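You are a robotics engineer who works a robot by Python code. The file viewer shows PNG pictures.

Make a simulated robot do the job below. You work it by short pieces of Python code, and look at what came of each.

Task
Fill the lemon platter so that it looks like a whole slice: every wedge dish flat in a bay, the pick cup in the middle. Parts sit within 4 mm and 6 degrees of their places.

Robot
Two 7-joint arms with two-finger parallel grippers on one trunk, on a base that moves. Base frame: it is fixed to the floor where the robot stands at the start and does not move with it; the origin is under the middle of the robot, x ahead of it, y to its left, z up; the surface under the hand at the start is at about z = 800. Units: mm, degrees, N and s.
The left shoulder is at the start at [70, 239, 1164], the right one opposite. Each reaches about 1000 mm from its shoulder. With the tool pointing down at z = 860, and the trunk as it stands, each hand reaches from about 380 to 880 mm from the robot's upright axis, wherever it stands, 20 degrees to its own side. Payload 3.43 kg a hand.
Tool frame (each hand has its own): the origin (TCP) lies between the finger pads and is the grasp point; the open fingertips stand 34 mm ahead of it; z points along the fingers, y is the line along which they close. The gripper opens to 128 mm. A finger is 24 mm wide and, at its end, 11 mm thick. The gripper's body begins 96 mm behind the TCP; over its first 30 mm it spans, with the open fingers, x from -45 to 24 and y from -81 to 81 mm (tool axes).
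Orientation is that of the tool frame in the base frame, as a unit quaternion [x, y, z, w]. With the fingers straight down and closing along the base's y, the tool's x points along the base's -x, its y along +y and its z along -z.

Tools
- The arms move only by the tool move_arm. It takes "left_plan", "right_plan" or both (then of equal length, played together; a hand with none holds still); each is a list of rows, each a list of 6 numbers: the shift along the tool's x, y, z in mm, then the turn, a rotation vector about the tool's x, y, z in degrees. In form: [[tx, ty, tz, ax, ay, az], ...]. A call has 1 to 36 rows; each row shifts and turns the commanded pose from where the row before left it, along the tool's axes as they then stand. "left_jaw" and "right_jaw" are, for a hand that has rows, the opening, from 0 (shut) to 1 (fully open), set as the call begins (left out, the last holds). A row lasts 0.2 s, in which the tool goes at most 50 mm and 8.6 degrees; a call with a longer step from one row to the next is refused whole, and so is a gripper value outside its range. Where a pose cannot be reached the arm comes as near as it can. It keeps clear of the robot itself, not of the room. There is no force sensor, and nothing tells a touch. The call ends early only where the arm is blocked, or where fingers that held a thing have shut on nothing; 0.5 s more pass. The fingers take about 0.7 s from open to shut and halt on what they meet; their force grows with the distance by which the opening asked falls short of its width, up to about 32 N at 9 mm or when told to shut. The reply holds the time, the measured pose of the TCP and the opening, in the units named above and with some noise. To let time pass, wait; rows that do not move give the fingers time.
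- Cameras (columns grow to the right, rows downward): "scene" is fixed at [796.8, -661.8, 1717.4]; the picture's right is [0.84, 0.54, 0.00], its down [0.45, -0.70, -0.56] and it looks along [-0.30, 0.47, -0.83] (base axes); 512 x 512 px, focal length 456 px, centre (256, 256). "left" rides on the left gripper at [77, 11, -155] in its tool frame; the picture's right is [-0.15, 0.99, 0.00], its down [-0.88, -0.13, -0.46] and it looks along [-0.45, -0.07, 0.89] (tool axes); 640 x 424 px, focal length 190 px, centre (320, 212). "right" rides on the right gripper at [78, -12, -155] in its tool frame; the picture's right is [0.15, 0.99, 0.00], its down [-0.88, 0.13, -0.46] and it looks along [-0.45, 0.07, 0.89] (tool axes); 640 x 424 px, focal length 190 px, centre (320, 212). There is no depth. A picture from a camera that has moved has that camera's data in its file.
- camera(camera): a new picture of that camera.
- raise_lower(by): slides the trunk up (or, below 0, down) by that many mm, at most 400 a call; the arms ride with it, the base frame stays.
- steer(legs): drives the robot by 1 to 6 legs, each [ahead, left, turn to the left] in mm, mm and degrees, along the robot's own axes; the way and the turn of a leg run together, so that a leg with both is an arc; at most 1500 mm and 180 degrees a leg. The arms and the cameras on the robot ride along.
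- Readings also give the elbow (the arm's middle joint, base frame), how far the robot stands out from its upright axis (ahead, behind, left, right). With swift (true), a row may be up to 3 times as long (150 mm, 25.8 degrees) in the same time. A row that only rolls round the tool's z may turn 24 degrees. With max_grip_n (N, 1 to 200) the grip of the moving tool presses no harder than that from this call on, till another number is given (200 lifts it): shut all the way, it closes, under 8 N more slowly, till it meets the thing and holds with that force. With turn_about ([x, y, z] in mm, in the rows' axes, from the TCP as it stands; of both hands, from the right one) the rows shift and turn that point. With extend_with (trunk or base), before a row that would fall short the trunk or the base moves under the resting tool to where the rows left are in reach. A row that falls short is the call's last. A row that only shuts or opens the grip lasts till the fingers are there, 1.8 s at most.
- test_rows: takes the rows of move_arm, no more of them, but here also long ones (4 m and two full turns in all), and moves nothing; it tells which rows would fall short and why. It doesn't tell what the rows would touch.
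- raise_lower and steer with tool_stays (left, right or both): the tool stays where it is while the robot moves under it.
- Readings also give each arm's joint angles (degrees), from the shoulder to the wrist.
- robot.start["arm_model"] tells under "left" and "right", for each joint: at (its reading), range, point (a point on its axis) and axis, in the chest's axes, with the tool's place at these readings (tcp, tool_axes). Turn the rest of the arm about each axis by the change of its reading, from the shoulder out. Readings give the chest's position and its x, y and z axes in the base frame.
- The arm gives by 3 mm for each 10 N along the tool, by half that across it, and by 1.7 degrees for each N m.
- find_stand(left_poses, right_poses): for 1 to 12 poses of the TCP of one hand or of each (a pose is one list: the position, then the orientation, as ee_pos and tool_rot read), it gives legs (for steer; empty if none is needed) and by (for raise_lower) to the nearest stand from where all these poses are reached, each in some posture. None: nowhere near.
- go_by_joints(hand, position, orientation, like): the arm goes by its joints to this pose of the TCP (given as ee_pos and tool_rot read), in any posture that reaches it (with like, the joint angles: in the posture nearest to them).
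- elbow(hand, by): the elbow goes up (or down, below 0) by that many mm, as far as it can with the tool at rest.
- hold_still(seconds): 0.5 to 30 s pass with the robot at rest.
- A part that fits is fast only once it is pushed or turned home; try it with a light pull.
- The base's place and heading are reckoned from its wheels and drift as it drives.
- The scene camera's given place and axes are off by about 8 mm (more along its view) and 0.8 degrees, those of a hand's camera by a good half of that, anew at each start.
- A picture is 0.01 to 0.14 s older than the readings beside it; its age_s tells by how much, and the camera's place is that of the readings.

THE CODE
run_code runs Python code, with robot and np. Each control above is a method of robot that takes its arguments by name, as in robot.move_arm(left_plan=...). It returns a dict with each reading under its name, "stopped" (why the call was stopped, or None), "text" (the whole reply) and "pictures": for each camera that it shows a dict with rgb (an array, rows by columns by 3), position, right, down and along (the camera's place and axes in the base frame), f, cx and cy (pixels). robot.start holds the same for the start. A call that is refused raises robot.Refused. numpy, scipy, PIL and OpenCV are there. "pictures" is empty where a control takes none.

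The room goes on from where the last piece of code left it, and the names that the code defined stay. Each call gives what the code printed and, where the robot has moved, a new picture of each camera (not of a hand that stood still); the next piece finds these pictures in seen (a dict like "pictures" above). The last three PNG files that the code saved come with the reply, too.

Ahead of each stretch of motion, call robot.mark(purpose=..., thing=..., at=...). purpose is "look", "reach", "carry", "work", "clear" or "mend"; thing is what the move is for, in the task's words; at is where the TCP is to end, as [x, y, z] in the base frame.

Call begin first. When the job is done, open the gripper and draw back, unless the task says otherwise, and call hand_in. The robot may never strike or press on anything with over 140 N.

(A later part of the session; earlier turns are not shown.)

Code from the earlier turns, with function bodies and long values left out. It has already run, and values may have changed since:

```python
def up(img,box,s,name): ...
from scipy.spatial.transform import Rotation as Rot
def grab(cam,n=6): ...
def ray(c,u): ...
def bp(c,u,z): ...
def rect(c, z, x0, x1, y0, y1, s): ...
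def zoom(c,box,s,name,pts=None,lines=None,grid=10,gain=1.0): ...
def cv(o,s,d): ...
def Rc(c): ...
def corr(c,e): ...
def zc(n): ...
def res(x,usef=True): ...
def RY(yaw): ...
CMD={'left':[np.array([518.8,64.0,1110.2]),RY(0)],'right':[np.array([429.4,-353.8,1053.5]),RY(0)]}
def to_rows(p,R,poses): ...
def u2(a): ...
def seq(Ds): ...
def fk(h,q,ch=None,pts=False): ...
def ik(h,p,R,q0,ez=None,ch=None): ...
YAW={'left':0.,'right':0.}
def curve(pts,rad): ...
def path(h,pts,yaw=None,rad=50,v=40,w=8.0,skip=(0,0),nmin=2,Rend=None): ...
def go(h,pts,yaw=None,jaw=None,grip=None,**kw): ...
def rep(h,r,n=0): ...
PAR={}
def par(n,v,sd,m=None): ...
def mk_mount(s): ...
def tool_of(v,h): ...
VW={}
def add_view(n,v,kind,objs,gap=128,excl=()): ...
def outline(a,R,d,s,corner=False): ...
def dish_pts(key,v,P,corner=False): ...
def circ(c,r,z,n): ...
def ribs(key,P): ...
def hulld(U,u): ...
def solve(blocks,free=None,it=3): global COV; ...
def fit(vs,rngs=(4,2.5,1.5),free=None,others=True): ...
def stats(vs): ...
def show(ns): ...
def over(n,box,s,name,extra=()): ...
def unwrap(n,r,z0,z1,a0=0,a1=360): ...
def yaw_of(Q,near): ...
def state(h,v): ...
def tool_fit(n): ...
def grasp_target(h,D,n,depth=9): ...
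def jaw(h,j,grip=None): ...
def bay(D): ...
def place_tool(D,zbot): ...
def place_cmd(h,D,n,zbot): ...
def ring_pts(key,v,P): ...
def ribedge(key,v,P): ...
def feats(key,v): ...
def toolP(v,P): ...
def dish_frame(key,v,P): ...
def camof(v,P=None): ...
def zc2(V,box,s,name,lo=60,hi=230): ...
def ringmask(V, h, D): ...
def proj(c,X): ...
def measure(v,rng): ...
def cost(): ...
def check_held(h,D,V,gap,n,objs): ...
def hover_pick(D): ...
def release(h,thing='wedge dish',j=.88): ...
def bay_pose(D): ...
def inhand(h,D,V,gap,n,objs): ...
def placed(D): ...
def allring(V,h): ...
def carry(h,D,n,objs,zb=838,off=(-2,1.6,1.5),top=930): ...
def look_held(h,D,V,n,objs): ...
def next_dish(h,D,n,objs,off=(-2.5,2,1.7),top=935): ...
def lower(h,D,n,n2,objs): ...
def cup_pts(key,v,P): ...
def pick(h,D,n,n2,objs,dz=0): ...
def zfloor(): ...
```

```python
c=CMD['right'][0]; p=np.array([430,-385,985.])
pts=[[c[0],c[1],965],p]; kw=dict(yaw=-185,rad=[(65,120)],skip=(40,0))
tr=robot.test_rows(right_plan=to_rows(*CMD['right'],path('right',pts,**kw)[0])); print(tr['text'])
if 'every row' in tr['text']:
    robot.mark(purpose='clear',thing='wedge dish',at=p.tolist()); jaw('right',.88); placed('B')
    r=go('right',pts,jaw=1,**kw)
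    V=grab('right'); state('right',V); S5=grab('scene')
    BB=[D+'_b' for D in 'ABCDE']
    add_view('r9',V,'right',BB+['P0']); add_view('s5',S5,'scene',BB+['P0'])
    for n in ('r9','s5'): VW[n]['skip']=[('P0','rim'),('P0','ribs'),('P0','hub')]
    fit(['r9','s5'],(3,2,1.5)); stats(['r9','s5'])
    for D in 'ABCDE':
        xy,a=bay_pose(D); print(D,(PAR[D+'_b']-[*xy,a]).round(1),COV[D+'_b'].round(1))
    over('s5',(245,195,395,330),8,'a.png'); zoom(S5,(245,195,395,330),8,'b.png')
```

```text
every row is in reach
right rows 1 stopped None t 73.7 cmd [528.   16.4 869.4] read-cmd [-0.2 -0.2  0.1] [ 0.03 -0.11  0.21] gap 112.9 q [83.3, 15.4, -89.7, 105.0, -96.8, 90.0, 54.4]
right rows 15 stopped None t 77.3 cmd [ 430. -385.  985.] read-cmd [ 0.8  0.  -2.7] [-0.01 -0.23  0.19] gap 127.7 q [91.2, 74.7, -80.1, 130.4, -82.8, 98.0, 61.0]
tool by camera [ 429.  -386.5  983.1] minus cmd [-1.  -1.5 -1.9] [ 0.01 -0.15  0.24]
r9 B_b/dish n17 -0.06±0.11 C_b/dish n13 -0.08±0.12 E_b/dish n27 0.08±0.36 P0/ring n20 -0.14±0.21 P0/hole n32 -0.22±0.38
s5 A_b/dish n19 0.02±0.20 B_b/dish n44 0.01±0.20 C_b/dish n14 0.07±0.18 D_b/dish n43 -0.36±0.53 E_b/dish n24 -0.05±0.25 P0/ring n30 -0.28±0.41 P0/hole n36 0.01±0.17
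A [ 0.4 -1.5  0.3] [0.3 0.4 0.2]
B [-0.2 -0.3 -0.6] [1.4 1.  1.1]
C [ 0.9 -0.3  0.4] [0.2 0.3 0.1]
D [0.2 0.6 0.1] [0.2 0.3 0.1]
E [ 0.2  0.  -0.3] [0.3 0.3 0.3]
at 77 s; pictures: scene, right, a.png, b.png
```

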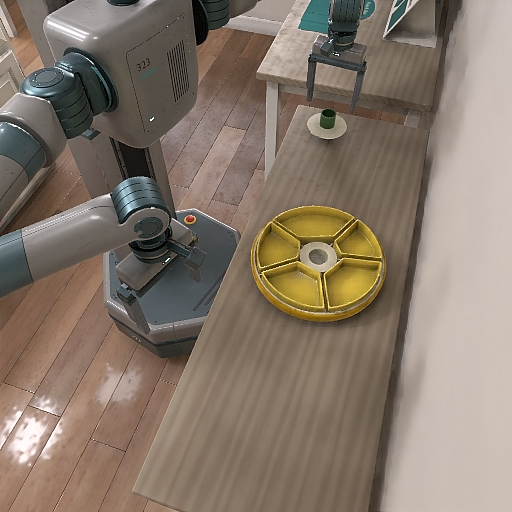

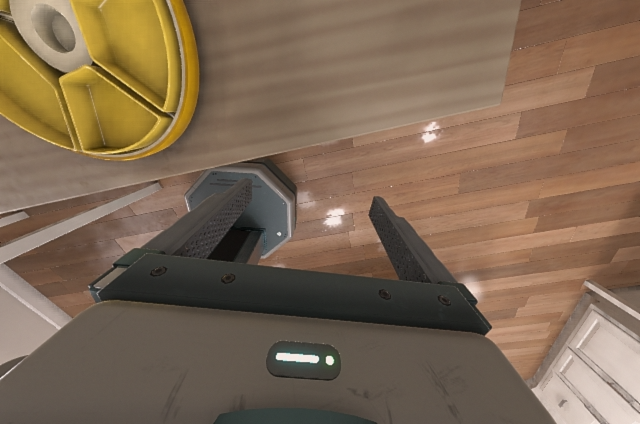

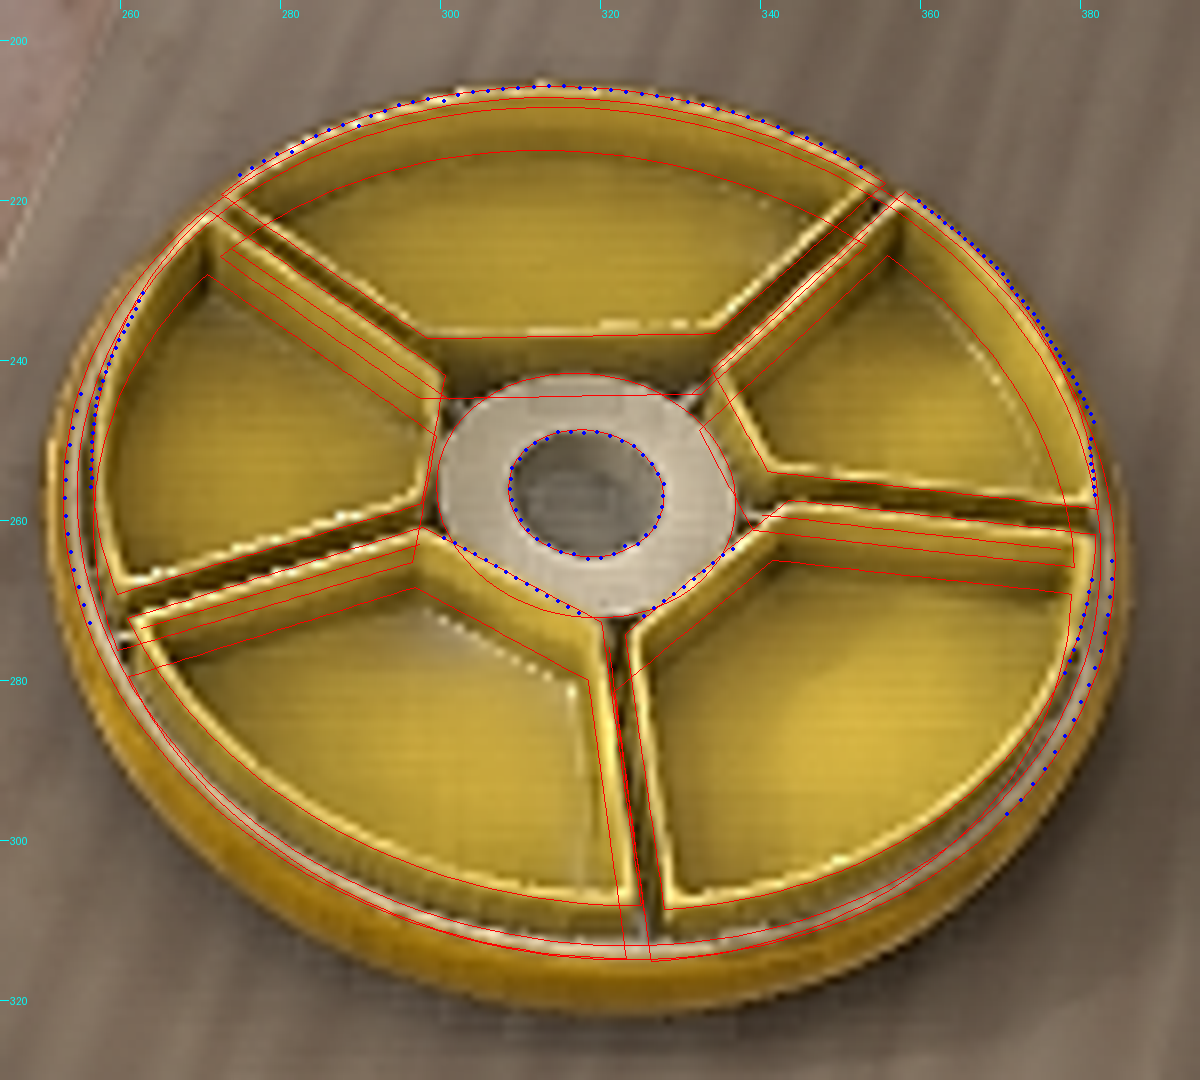

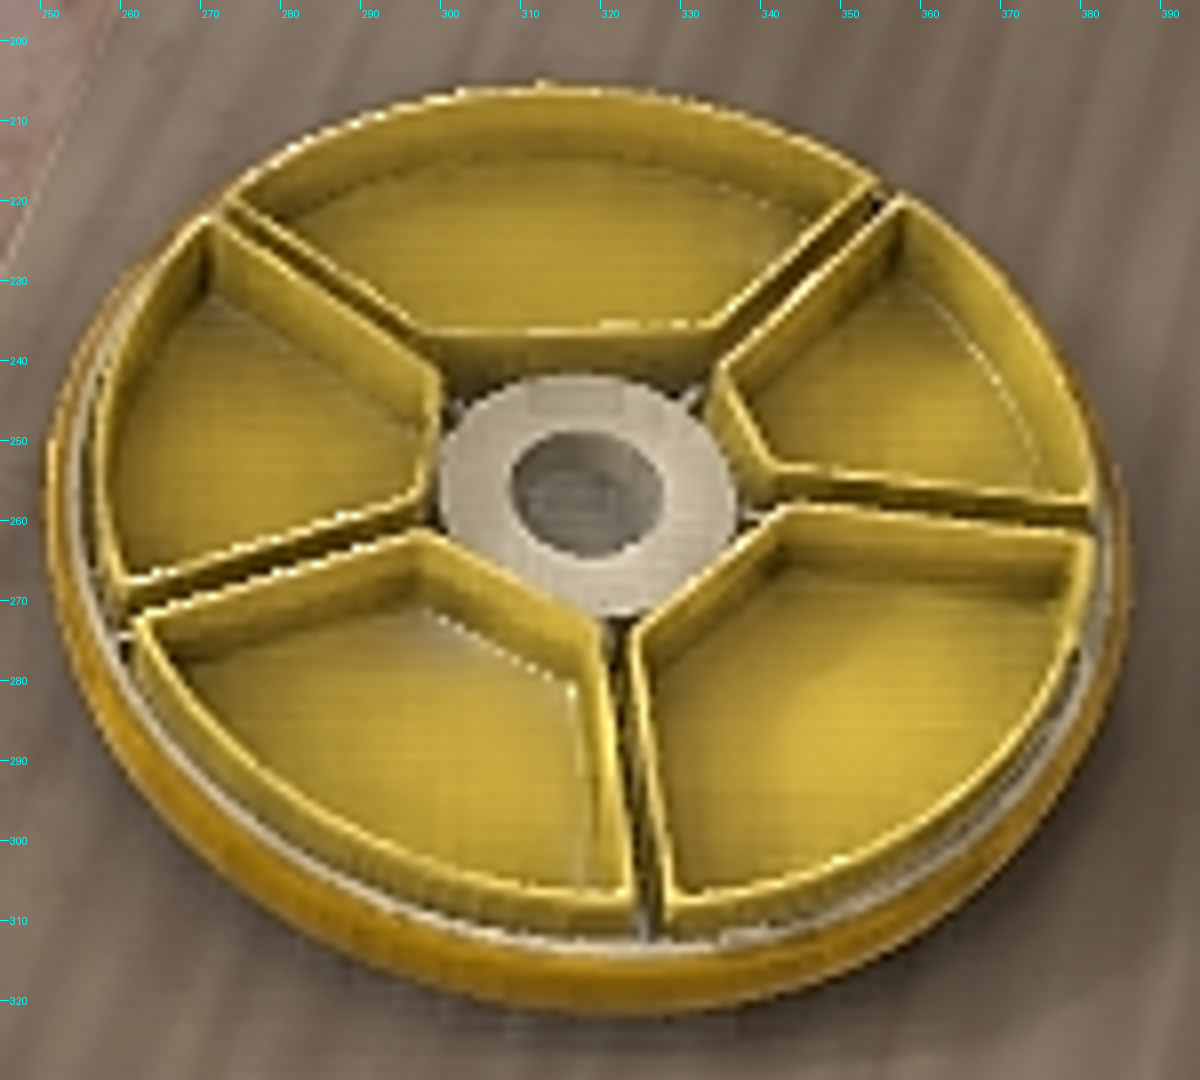

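```python
V=grab('left'); state('left',V)
add_view('l15',V,'left',['S','K_s'],gap=112.6); fit(['l15'],(3,2,2)); stats(['l15']); show(['K_s','S','cup'])
t,Q=tool_fit('l15'); g=np.array([*PAR['K_s'][:2],PAR['K_s'][2]-26+34]); print(t,g)
p=CMD['left'][0]+g-t
robot.mark(purpose='reach',thing='pick cup',at=g.round(1).tolist())
r=go('left',[p+[0,0,35],p],rad=10,v=22,jaw=.52)
V=grab('left'); state('left',V)
add_view('l16',V,'left',['S','K_s'],gap=r['left_finger_gap']); fit(['l16'],(3,2,2)); stats(['l16']); show(['K_s','S','cup'])
t,Q=tool_fit('l16'); print('tool minus cup',(t-PAR['K_s']).round(1))
over('l16',(220,90,420,280),5,'a.png')
if np.abs(t-PAR['K_s'])[:2].max()<2:
    r=jaw('left',0,22); V=grab('left'); state('left',V); zoom(V,(220,90,420,280),5,'b.png')
```

```text
tool by camera [382.9 362.  941.5] minus cmd [-0.9  2.6  1.2] [-0.17 -0.1   0.14]
l15 S/stand n60 0.08±0.13 K_s/cup n64 0.00±0.01
K_s [381.1  361.6  876.94] sd [0.25 0.26 0.61]
S [380.95 361.36  57.83 834.78] sd [0.25 0.25 0.12 0.5 ]
cup [22.05 21.81 36.87] sd [0.11 0.13 0.5 ]
[382.86507292 361.76332037 941.66420032] [381.09514329 361.59830048 884.9431888 ]
left rows 5 stopped None t 79.1 cmd [382.  359.3 883.6] read-cmd [-1.6  0.7  2.5] [0.07 0.09 0.07] gap 65.9 q [79.8, 76.4, -85.8, 140.2, -96.0, 88.2, -16.0]
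tool by camera [381.  361.1 886.6] minus cmd [-1.   1.8  3. ] [0.13 0.05 0.16]
l16 S/stand n42 -0.05±0.13 K_s/cup n63 -0.00±0.03
K_s [381.1  361.56 876.99] sd [0.23 0.24 0.58]
S [380.96 361.34  57.84 834.85] sd [0.23 0.24 0.12 0.5 ]
cup [22.02 21.82 36.89] sd [0.1  0.12 0.45]
tool minus cup [-0.1 -0.4  9.4]
left rows 1 stopped None t 80.8 cmd [382.  359.3 883.6] read-cmd [-1.4  1.2  2. ] [0.06 0.25 0.07] gap 43.6 q [79.7, 76.4, -85.8, 140.2, -95.9, 88.2, -16.2]
tool by camera [380.3 363.  885.2] minus cmd [-1.8  3.7  1.6] [0.22 0.31 0.11]
at 81 s; pictures: scene, left, a.png, b.png
```

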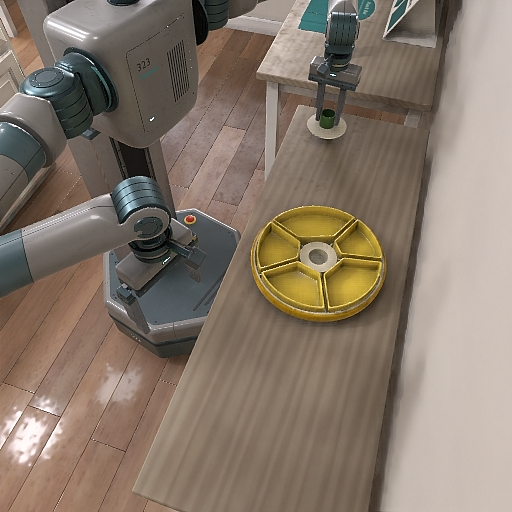

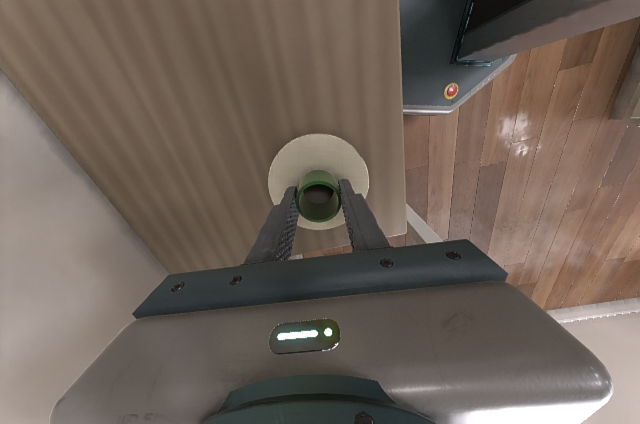

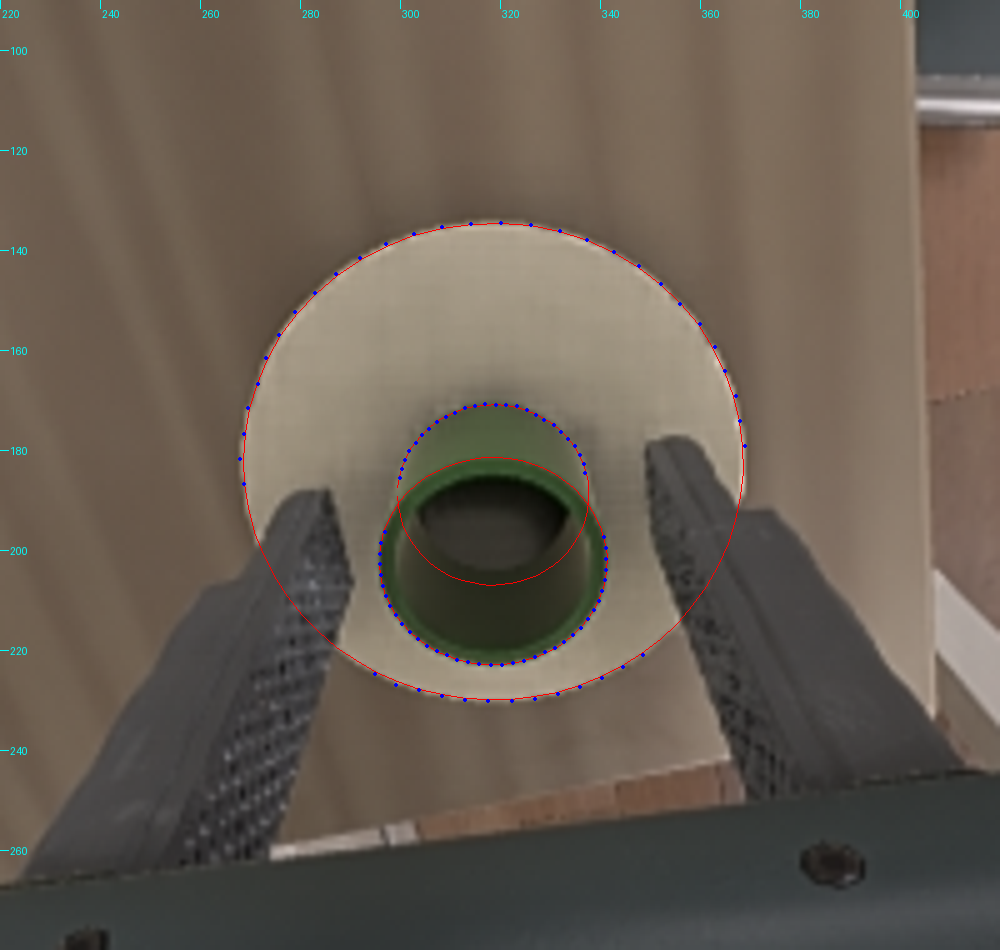

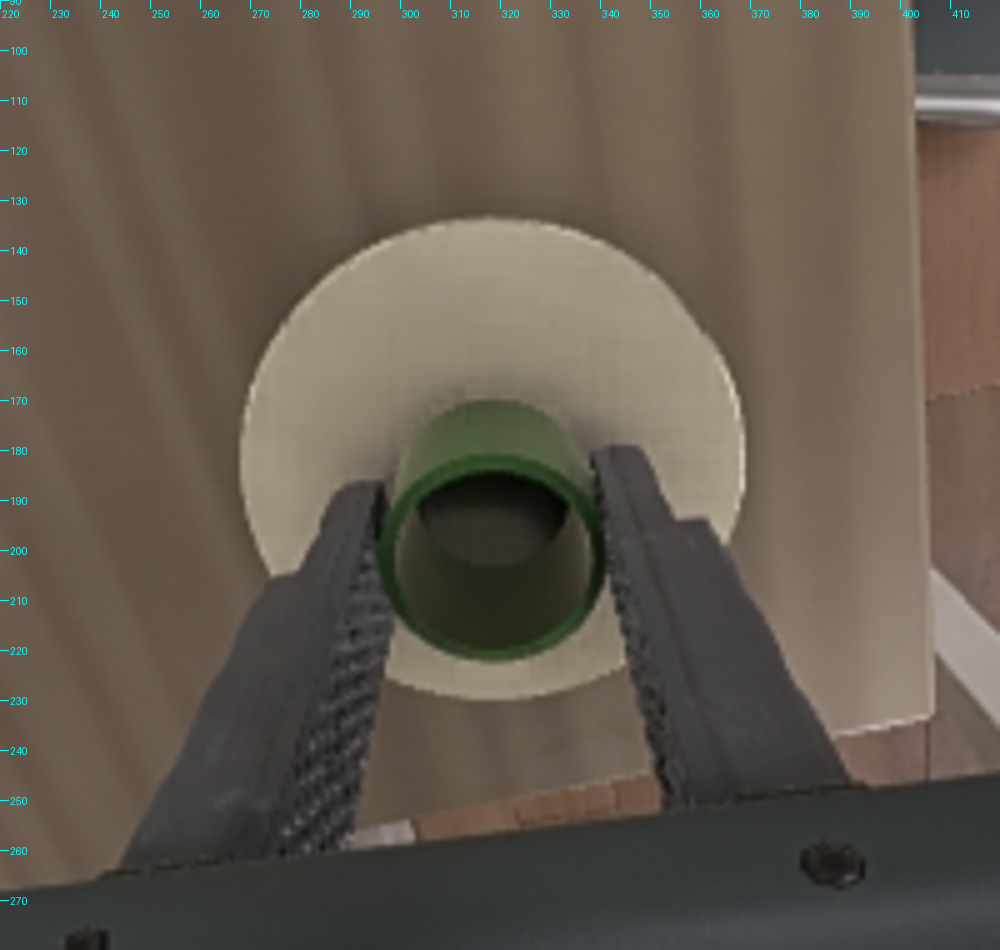

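```python
FL=PAR['K_s'][2]-PAR['S'][3]; HC=PAR['K_s'][2]-(PAR['z_t'][0]-PAR['dish'][3]); RF=PAR['S'][2]; print(FL,HC)
_feats2=feats
def flange(key,v,P):
    X,Tn=circ([0,0],RF,-FL,60); t,Q=dish_frame(key,v,P); return X@Q.T+t,Tn@Q.T
def feats(key,v):
    F=_feats2(key,v)
    if key[0]=='K' and key!='K_s': F.append(('stand',lambda P:flange(key,v,P),[key],'b',-1,None))
    return F
par('K_hand',[0,0,-9.4,0,0,0],[3,3,3,.4,.4,1e-3])
add_view('l17',V,'left',['K_hand'],gap=43.6); fit(['l17'],(3,2,2)); stats(['l17']); show(['K_hand'])
hp=PAR['K_hand']; y=YAW['left']
def cup_tool(zb): return np.array([*PAR['P0'][:2],zb+HC])-Rot.from_euler('z',y,degrees=True).apply(hp[:3])
p=cup_tool(837)-[-1.7,1.8,2]; c=CMD['left'][0]
pts=[[c[0],c[1],968],[p[0],p[1],968],p]; kw=dict(rad=[(45,90),(70,30)])
tr=robot.test_rows(left_plan=to_rows(*CMD['left'],path('left',pts,**kw)[0]+[(p-[0,0,26],RY(y))])); print(tr['text'])
if 'every row' in tr['text']:
    robot.mark(purpose='carry',thing='pick cup',at=cup_tool(zfloor()).round(1).tolist())
    r=go('left',pts,**kw); V=grab('left'); state('left',V); S6=grab('scene'); R6=grab('right')
    zoom(S6,(245,195,395,330),8,'b.png'); zoom(R6,(0,0,210,170),5,'c.png')
    par('K_hand2',PAR['K_hand'],[1,1,1,1.5,1.5,1e-3])
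    add_view('l18',V,'left',['K_hand2','P0']+BB,gap=43.6); VW['l18']['skip']=[('P0','rim'),('P0','ribs'),('P0','hub'),('P0','hole')]
    over('l18',(170,20,470,280),5,'a.png')
```

```text
42.13534358521804 76.72854907715816
l17 K_hand/cup n39 0.00±0.17 K_hand/stand n43 -0.04±0.12
K_hand [-0.79 -0.03 -8.66 -0.01  0.08  0.  ] sd [0.28 0.27 0.57 0.27 0.24 0.  ]
every row is in reach
left rows 17 stopped None t 85.4 cmd [584.2 -60.6 920.4] read-cmd [-2.1  2.6  1.5] [0.13 0.34 0.07] gap 43.6 q [88.4, 8.6, -87.5, 90.4, -91.5, 92.3, 1.8]
tool by camera [583.7 -57.5 921.5] minus cmd [-0.6  3.1  1.1] [0.27 0.15 0.13]
at 85 s; pictures: scene, left, b.png, c.png, a.png
```

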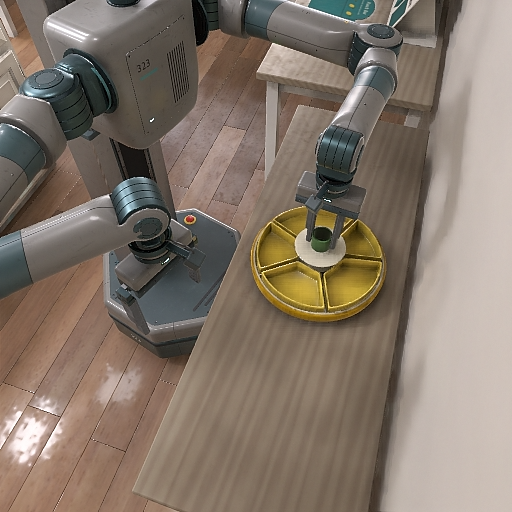

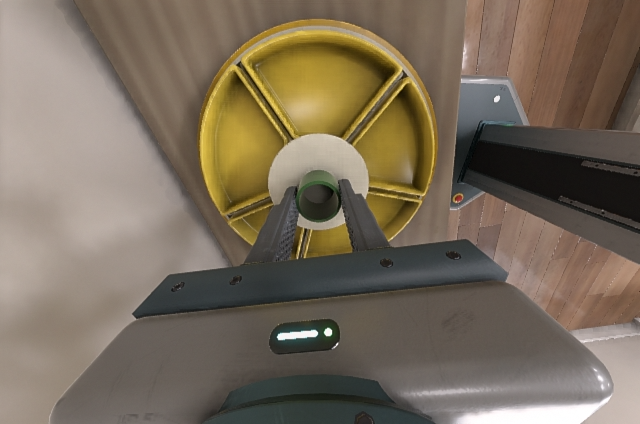

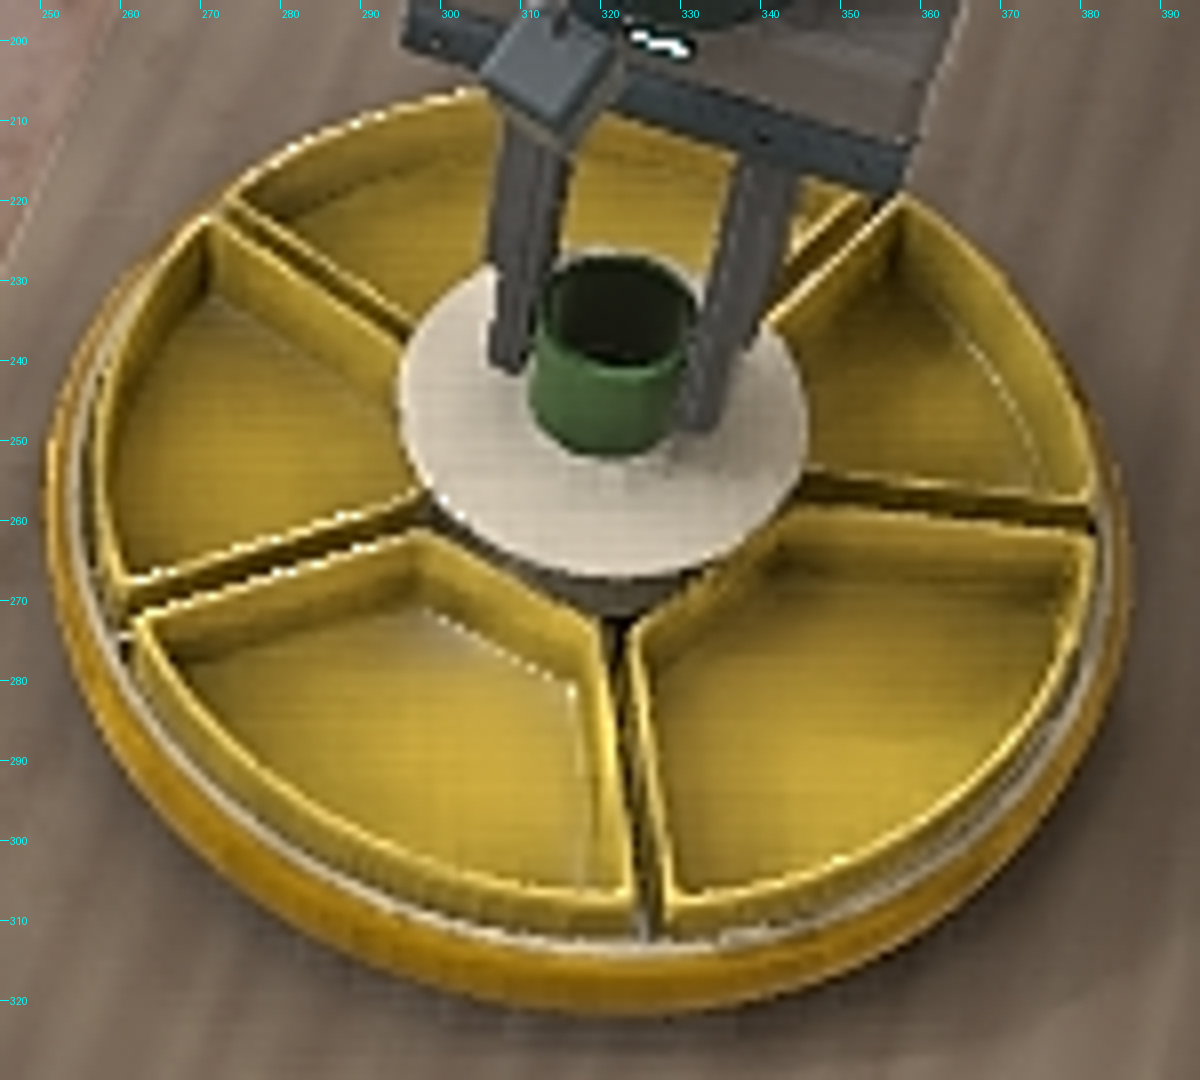

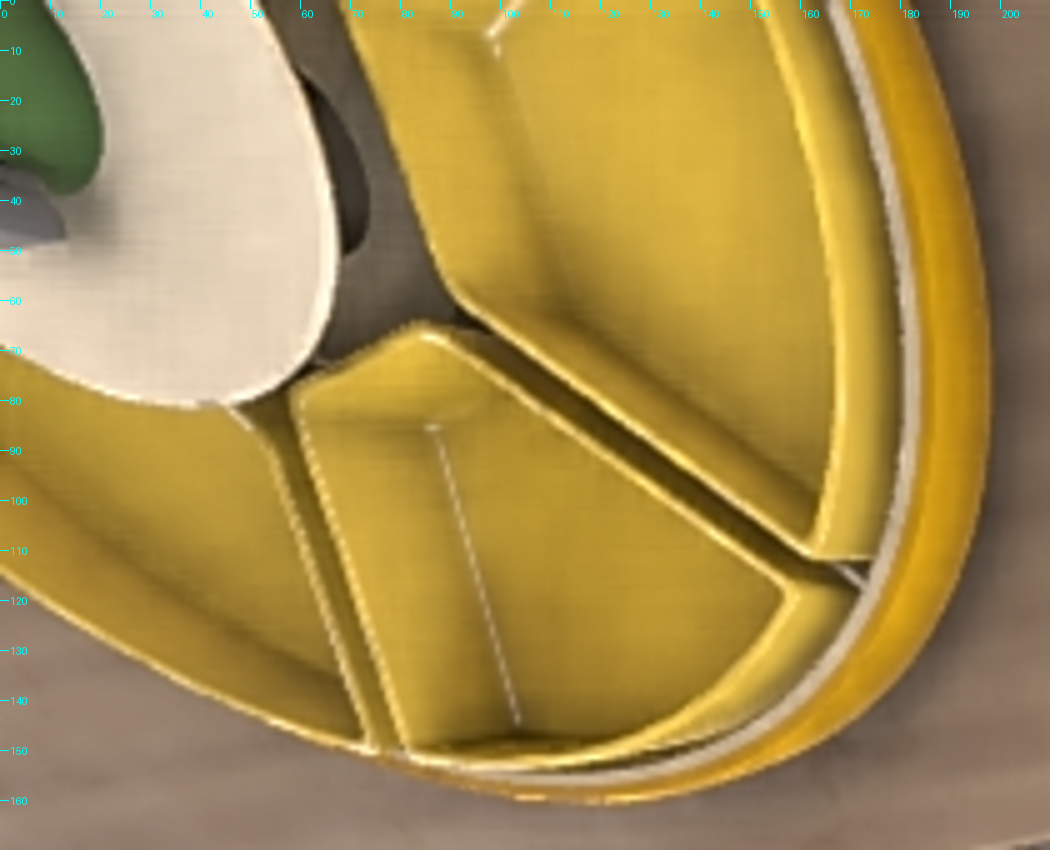

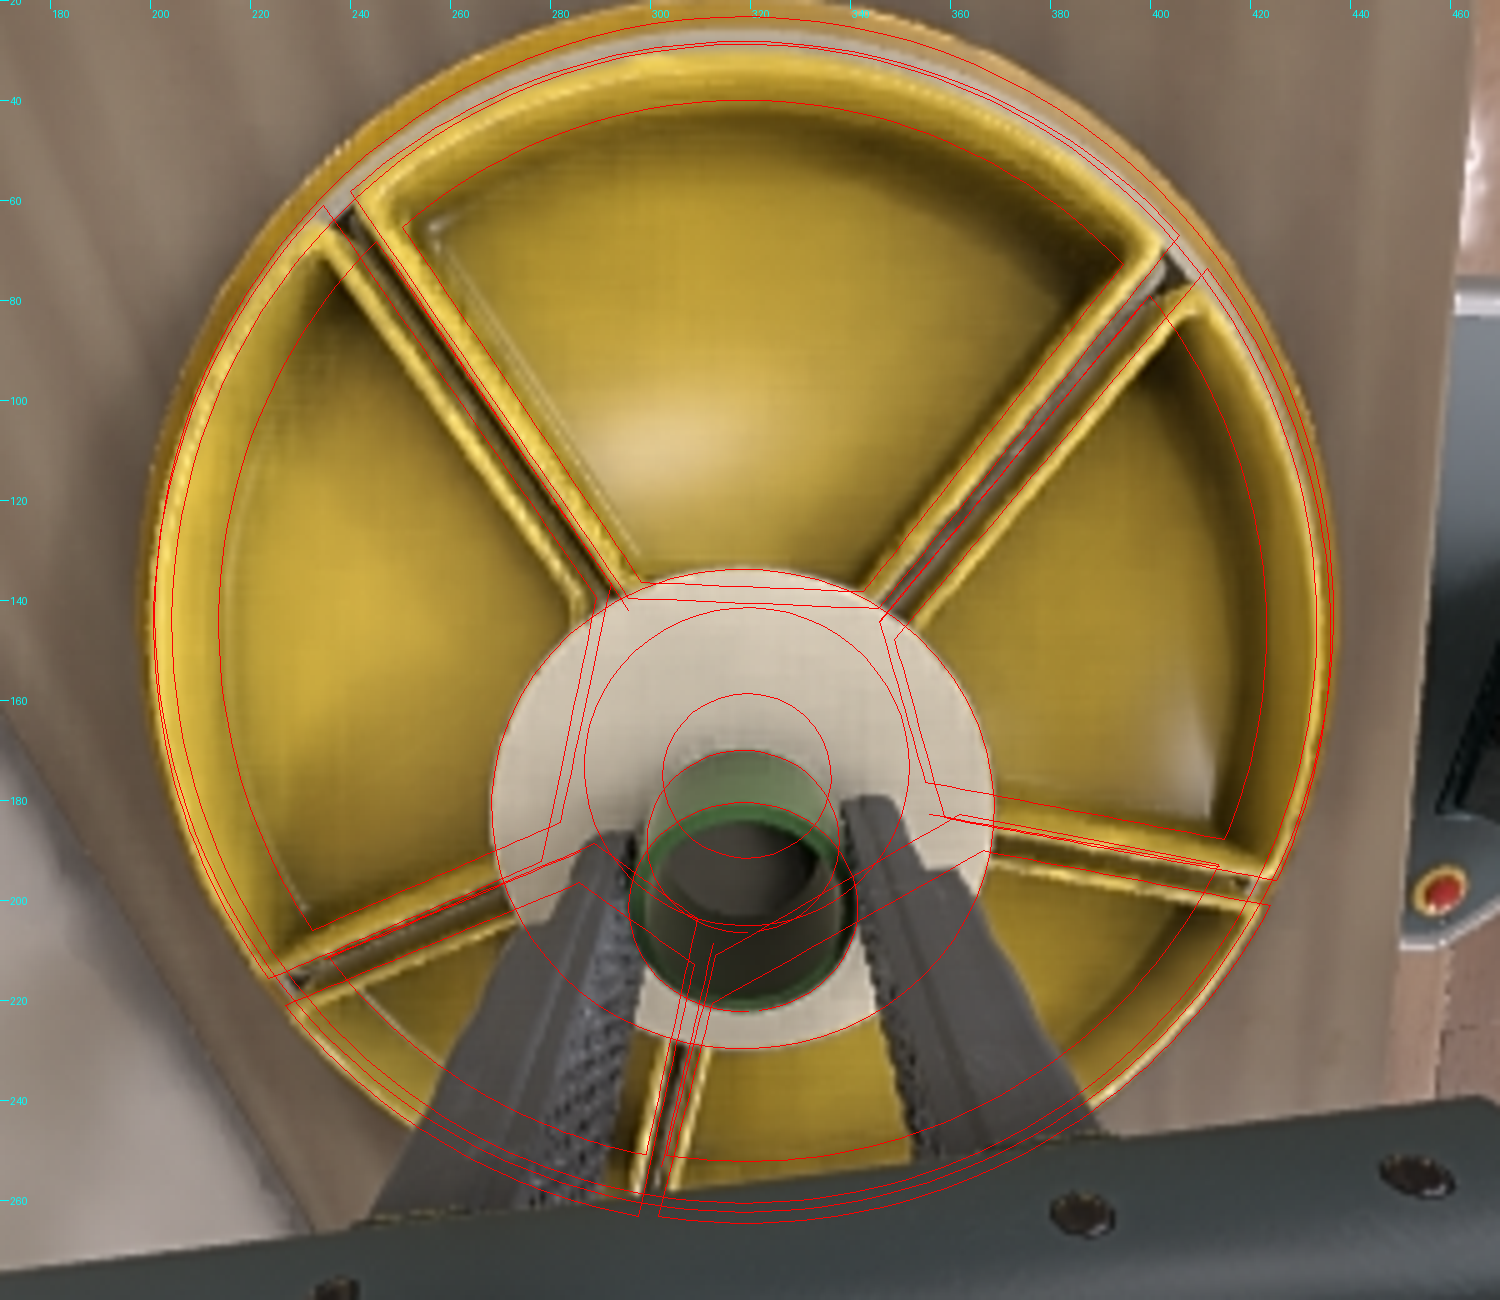

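```python
SK=[('P0','rim'),('P0','ribs'),('P0','hub'),('P0','hole')]
def cup_where(V,S,Rv,n):
    par('K_hand2',PAR['K_hand'],[1,1,1,1.5,1.5,1e-3])
    add_view('tmp',V,'left',['K_hand2'],gap=43.6); fit(['tmp'],(3,2,2),free=['K_hand2'],others=False); stats(['tmp']); show(['K_hand','K_hand2'])
    poly=proj(camof(VW['tmp']),flange('K_hand2',VW['tmp'],PAR)[0]); poly=poly.mean(0)+(poly-poly.mean(0))*1.08; VW.pop('tmp')
    add_view(n,V,'left',['P0']+BB,gap=43.6,excl=[poly.round().tolist()]); VW[n]['skip']=SK
    fit([n],(3.5,3,2,2),free=['v_'+n],others=False); fit([n],(2,2)); stats([n]); show(['v_'+n])
    for k in ('K_hand','K_hand2'):
        t,Q=dish_frame(k,VW[n],PAR); d=np.array([*PAR['P0'][:2],zfloor()])-(t-HC*Q[:,2]); print(k,'foot to go',d.round(1),'tilt',np.degrees(Q[:2,2]).round(1))
    over(n,(170,10,470,280),5,'a.png')
    par('K_w',[*t,0,0,0],[5,5,.7,.3,.3,1e-3])
    add_view('ts',S,'scene',['K_w'],excl=[[(303,200),(346,200),(342,240),(303,235)]]); add_view('tr',Rv,'right',['K_w','P0','B_b','E_b']); VW['tr']['skip']=SK
    fit(['ts','tr'],(3,2,2),free=['K_w','v_tr'],others=False); stats(['ts','tr']); print('by the other cameras: to go',(np.array([*PAR['P0'][:2],zfloor()+HC])-PAR['K_w'][:3]).round(1),COV['K_w'].round(1))
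    over('tr',(0,0,210,170),5,'c.png'); over('ts',(275,210,365,290),12,'b.png'); VW.pop('ts'); VW.pop('tr')
    return d
d=cup_where(V,S6,R6,'l18')
```

```text
tmp K_hand2/cup n39 0.00±0.18 K_hand2/stand n43 -0.02±0.23
K_hand [-0.79 -0.03 -8.66 -0.01  0.08  0.  ] sd 
K_hand2 [-0.94 -0.02 -8.68 -0.03 -0.23  0.  ] sd [0.2  0.27 0.29 0.35 0.26 0.  ]
l18 P0/ring n38 -0.20±0.29 A_b/dish n45 0.00±0.33 B_b/dish n11 0.01±0.21 C_b/dish n46 0.01±0.05 D_b/dish n25 0.03±0.20 E_b/dish n32 0.12±0.60
v_l18 [ 0.72 -0.45 -0.41  0.06  0.12  0.05] sd [0.29 0.29 0.2  0.05 0.05 0.06]
K_hand foot to go [  0.5  -0.6 -22.3] tilt [ 0.3 -0.1]
K_hand2 foot to go [  0.4  -0.9 -22.2] tilt [ 0.3 -0.4]
ts K_w/cup n32 0.15±0.22 K_w/stand n42 -0.01±0.18
tr K_w/cup n7 -0.06±0.09 K_w/stand n10 -0.08±0.26 P0/ring n41 -0.06±0.14 B_b/dish n17 -0.11±0.16 E_b/dish n26 0.03±0.79
by the other cameras: to go [  0.4  -1.1 -22. ] [0.2 0.4 0.4 0.2 0.3 0. ]
at 85 s; pictures: a.png, c.png, b.png
```

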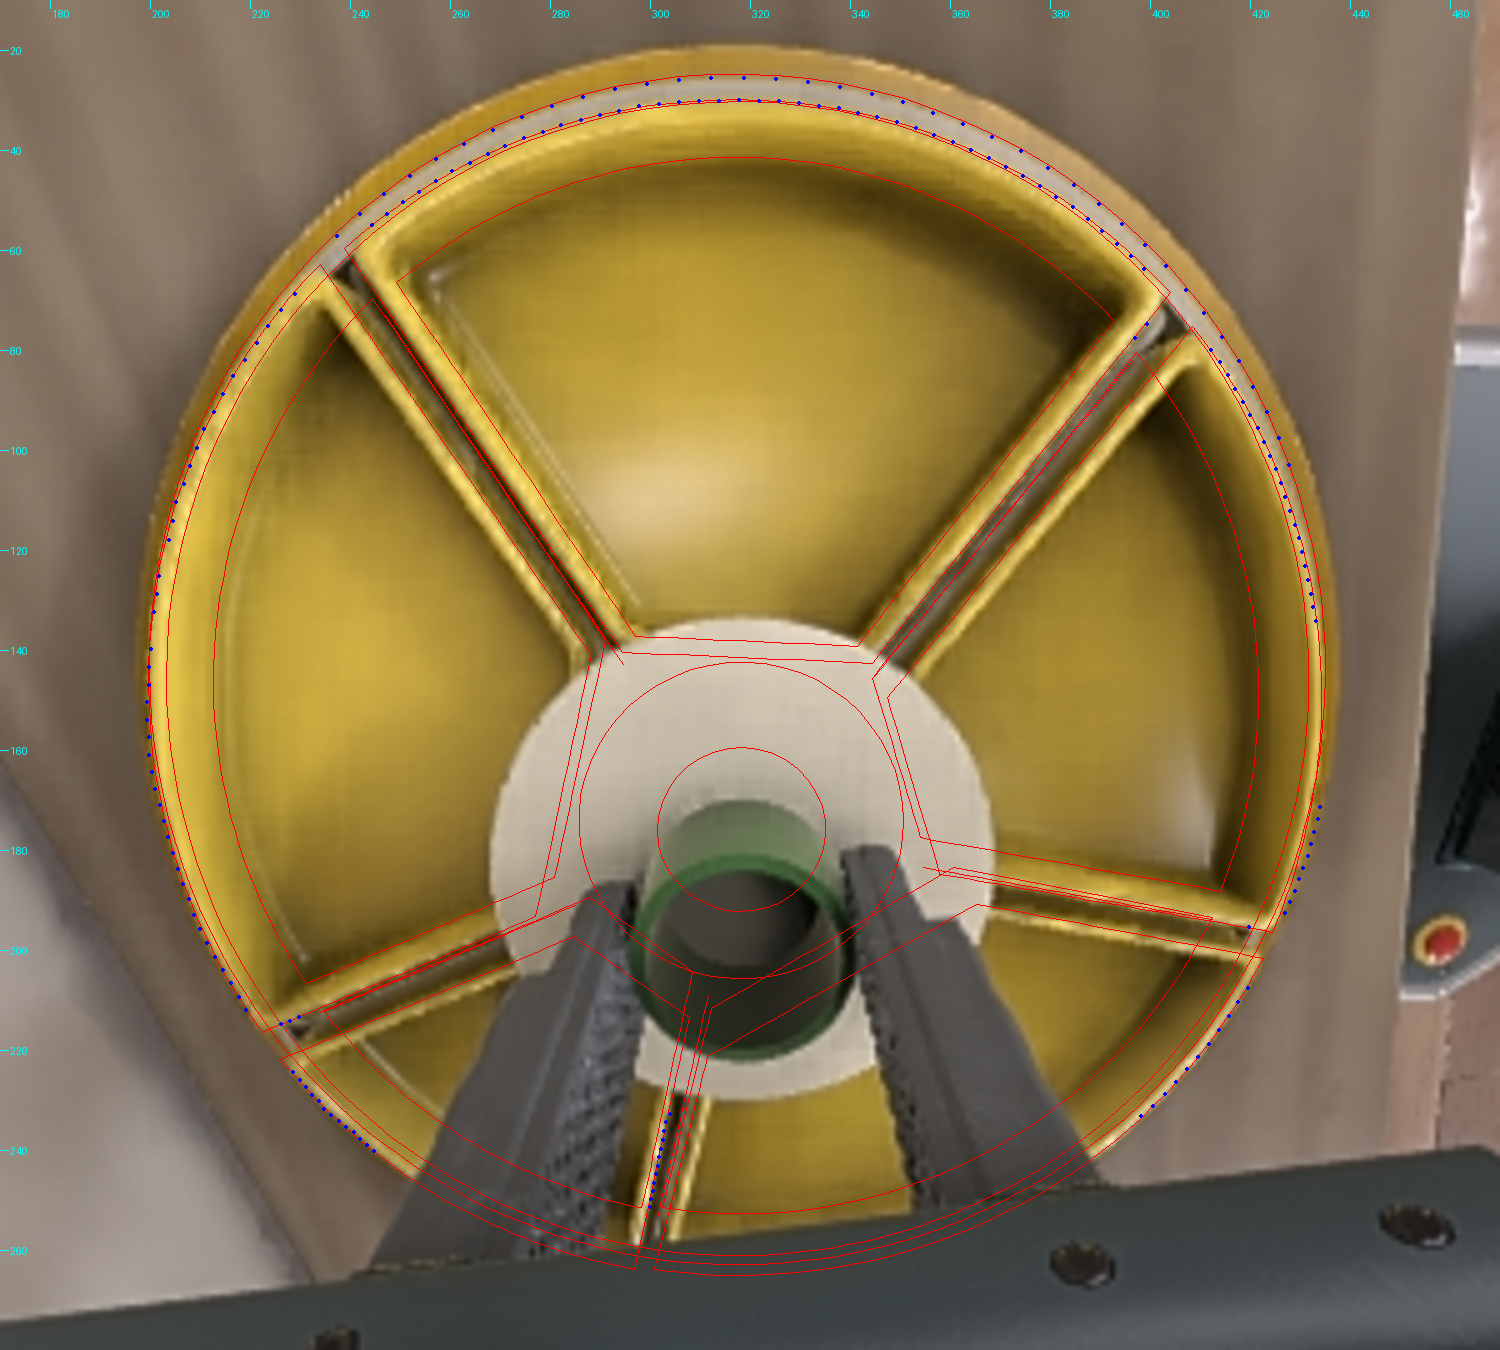

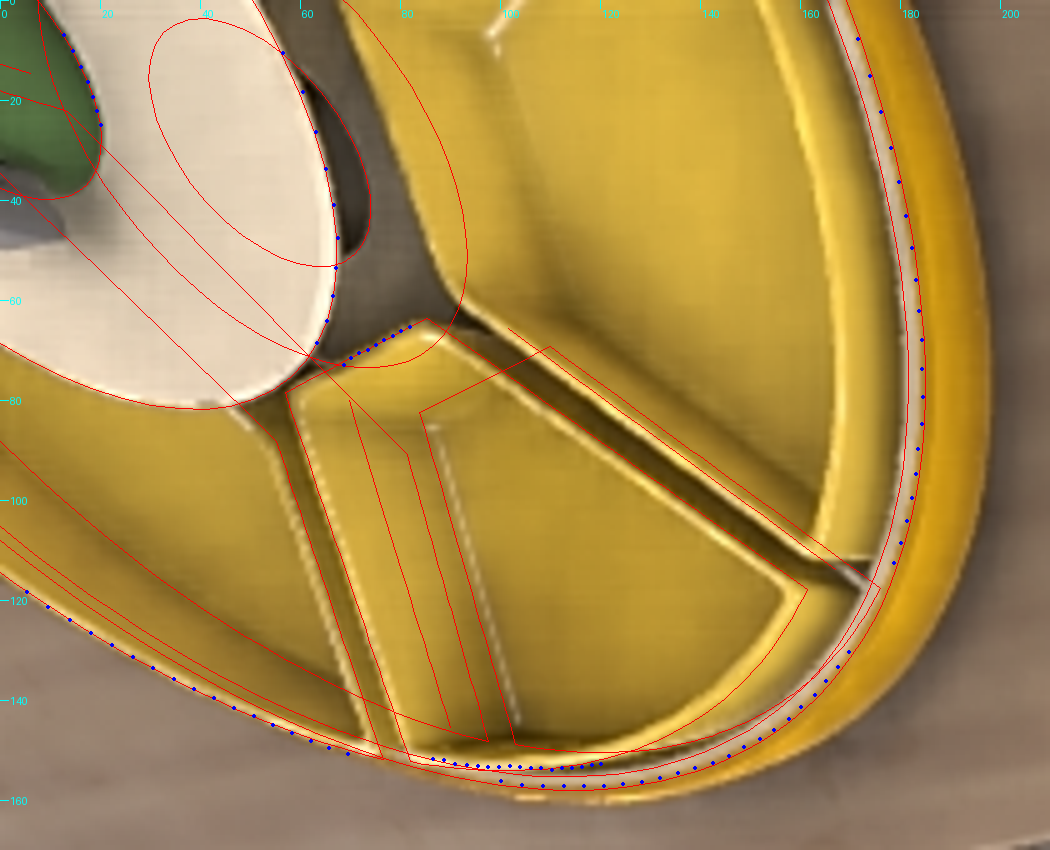

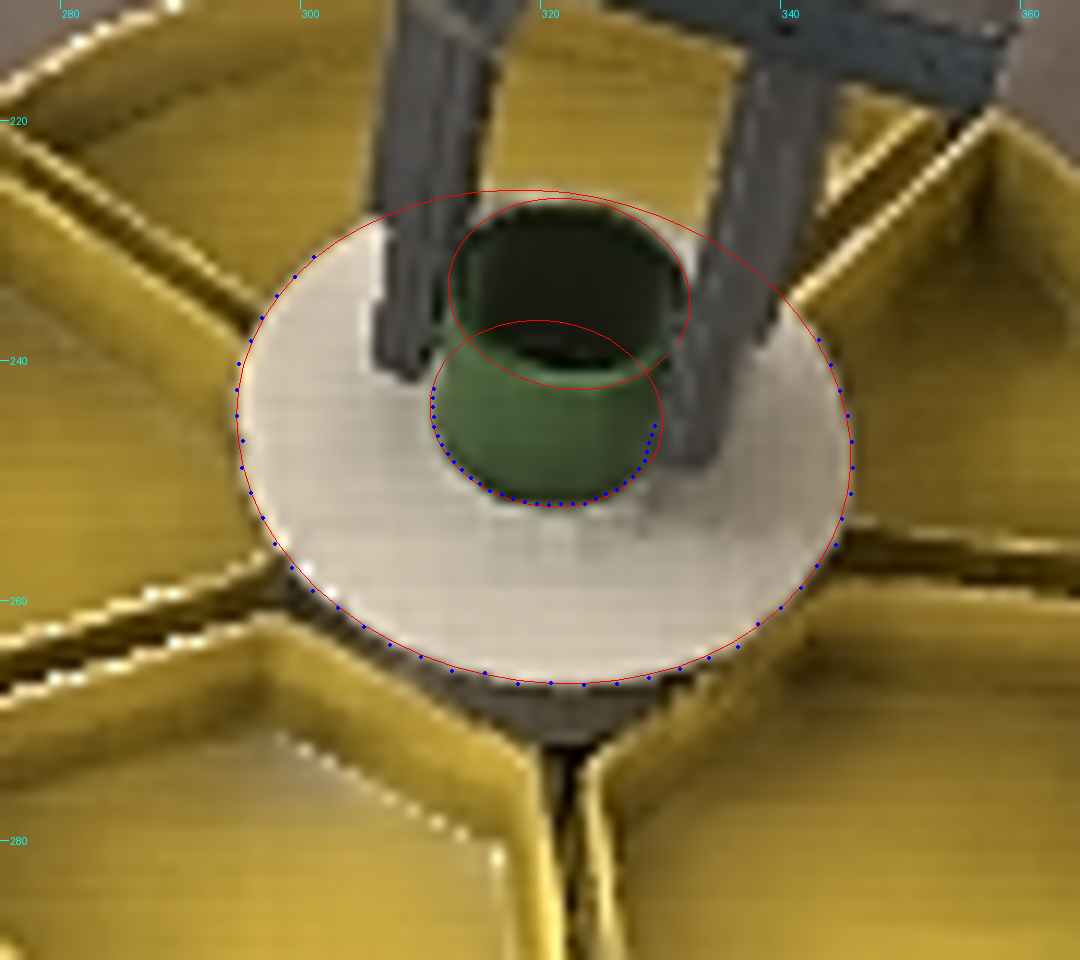

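```python
p=CMD['left'][0]+[0.3,-0.9,-23.2]
r=go('left',[p+[0,0,19],p],rad=2,v=8)
V=grab('left'); state('left',V); S7=grab('scene'); R7=grab('right')
d=cup_where(V,S7,R7,'l19')
```

```text
left rows 6 stopped None t 87.1 cmd [584.5 -61.5 897.2] read-cmd [-2.2  2.5  3.6] [0.13 0.34 0.07] gap 43.6 q [86.8, 8.5, -88.6, 90.3, -93.2, 90.9, 1.8]
tool by camera [581.9 -57.9 900.4] minus cmd [-2.6  3.6  3.2] [0.22 0.19 0.23]
tmp K_hand2/cup n39 0.01±0.13 K_hand2/stand n43 0.07±0.24
K_hand [-0.83  0.11 -8.62 -0.01  0.08  0.  ] sd 
K_hand2 [-0.89  0.13 -8.78  0.01 -0.19  0.  ] sd [0.2  0.27 0.29 0.35 0.26 0.  ]
l19 P0/ring n38 -0.10±0.24 A_b/dish n42 -0.00±0.29 B_b/dish n9 0.03±0.15 C_b/dish n47 0.01±0.17 D_b/dish n23 -0.10±0.21 E_b/dish n32 -0.24±0.44
v_l19 [-0.34 -0.87  0.13  0.1  -0.05  0.03] sd [0.27 0.28 0.18 0.05 0.05 0.06]
K_hand foot to go [ 0.4  0.3 -0.4] tilt [ 0.1 -0. ]
K_hand2 foot to go [ 0.5 -0.1 -0.2] tilt [ 0.2 -0.3]
ts K_w/cup n42 0.14±0.22 K_w/stand n44 -0.00±0.19
tr K_w/cup n21 -0.07±0.11 K_w/stand n9 -0.05±0.11 P0/ring n41 -0.07±0.12 B_b/dish n17 -0.07±0.27 E_b/dish n14 0.81±1.19
by the other cameras: to go [ 0.3  0.1 -0.1] [0.2 0.4 0.4 0.2 0.3 0. ]
at 87 s; pictures: scene, left, a.png, c.png, b.png
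```

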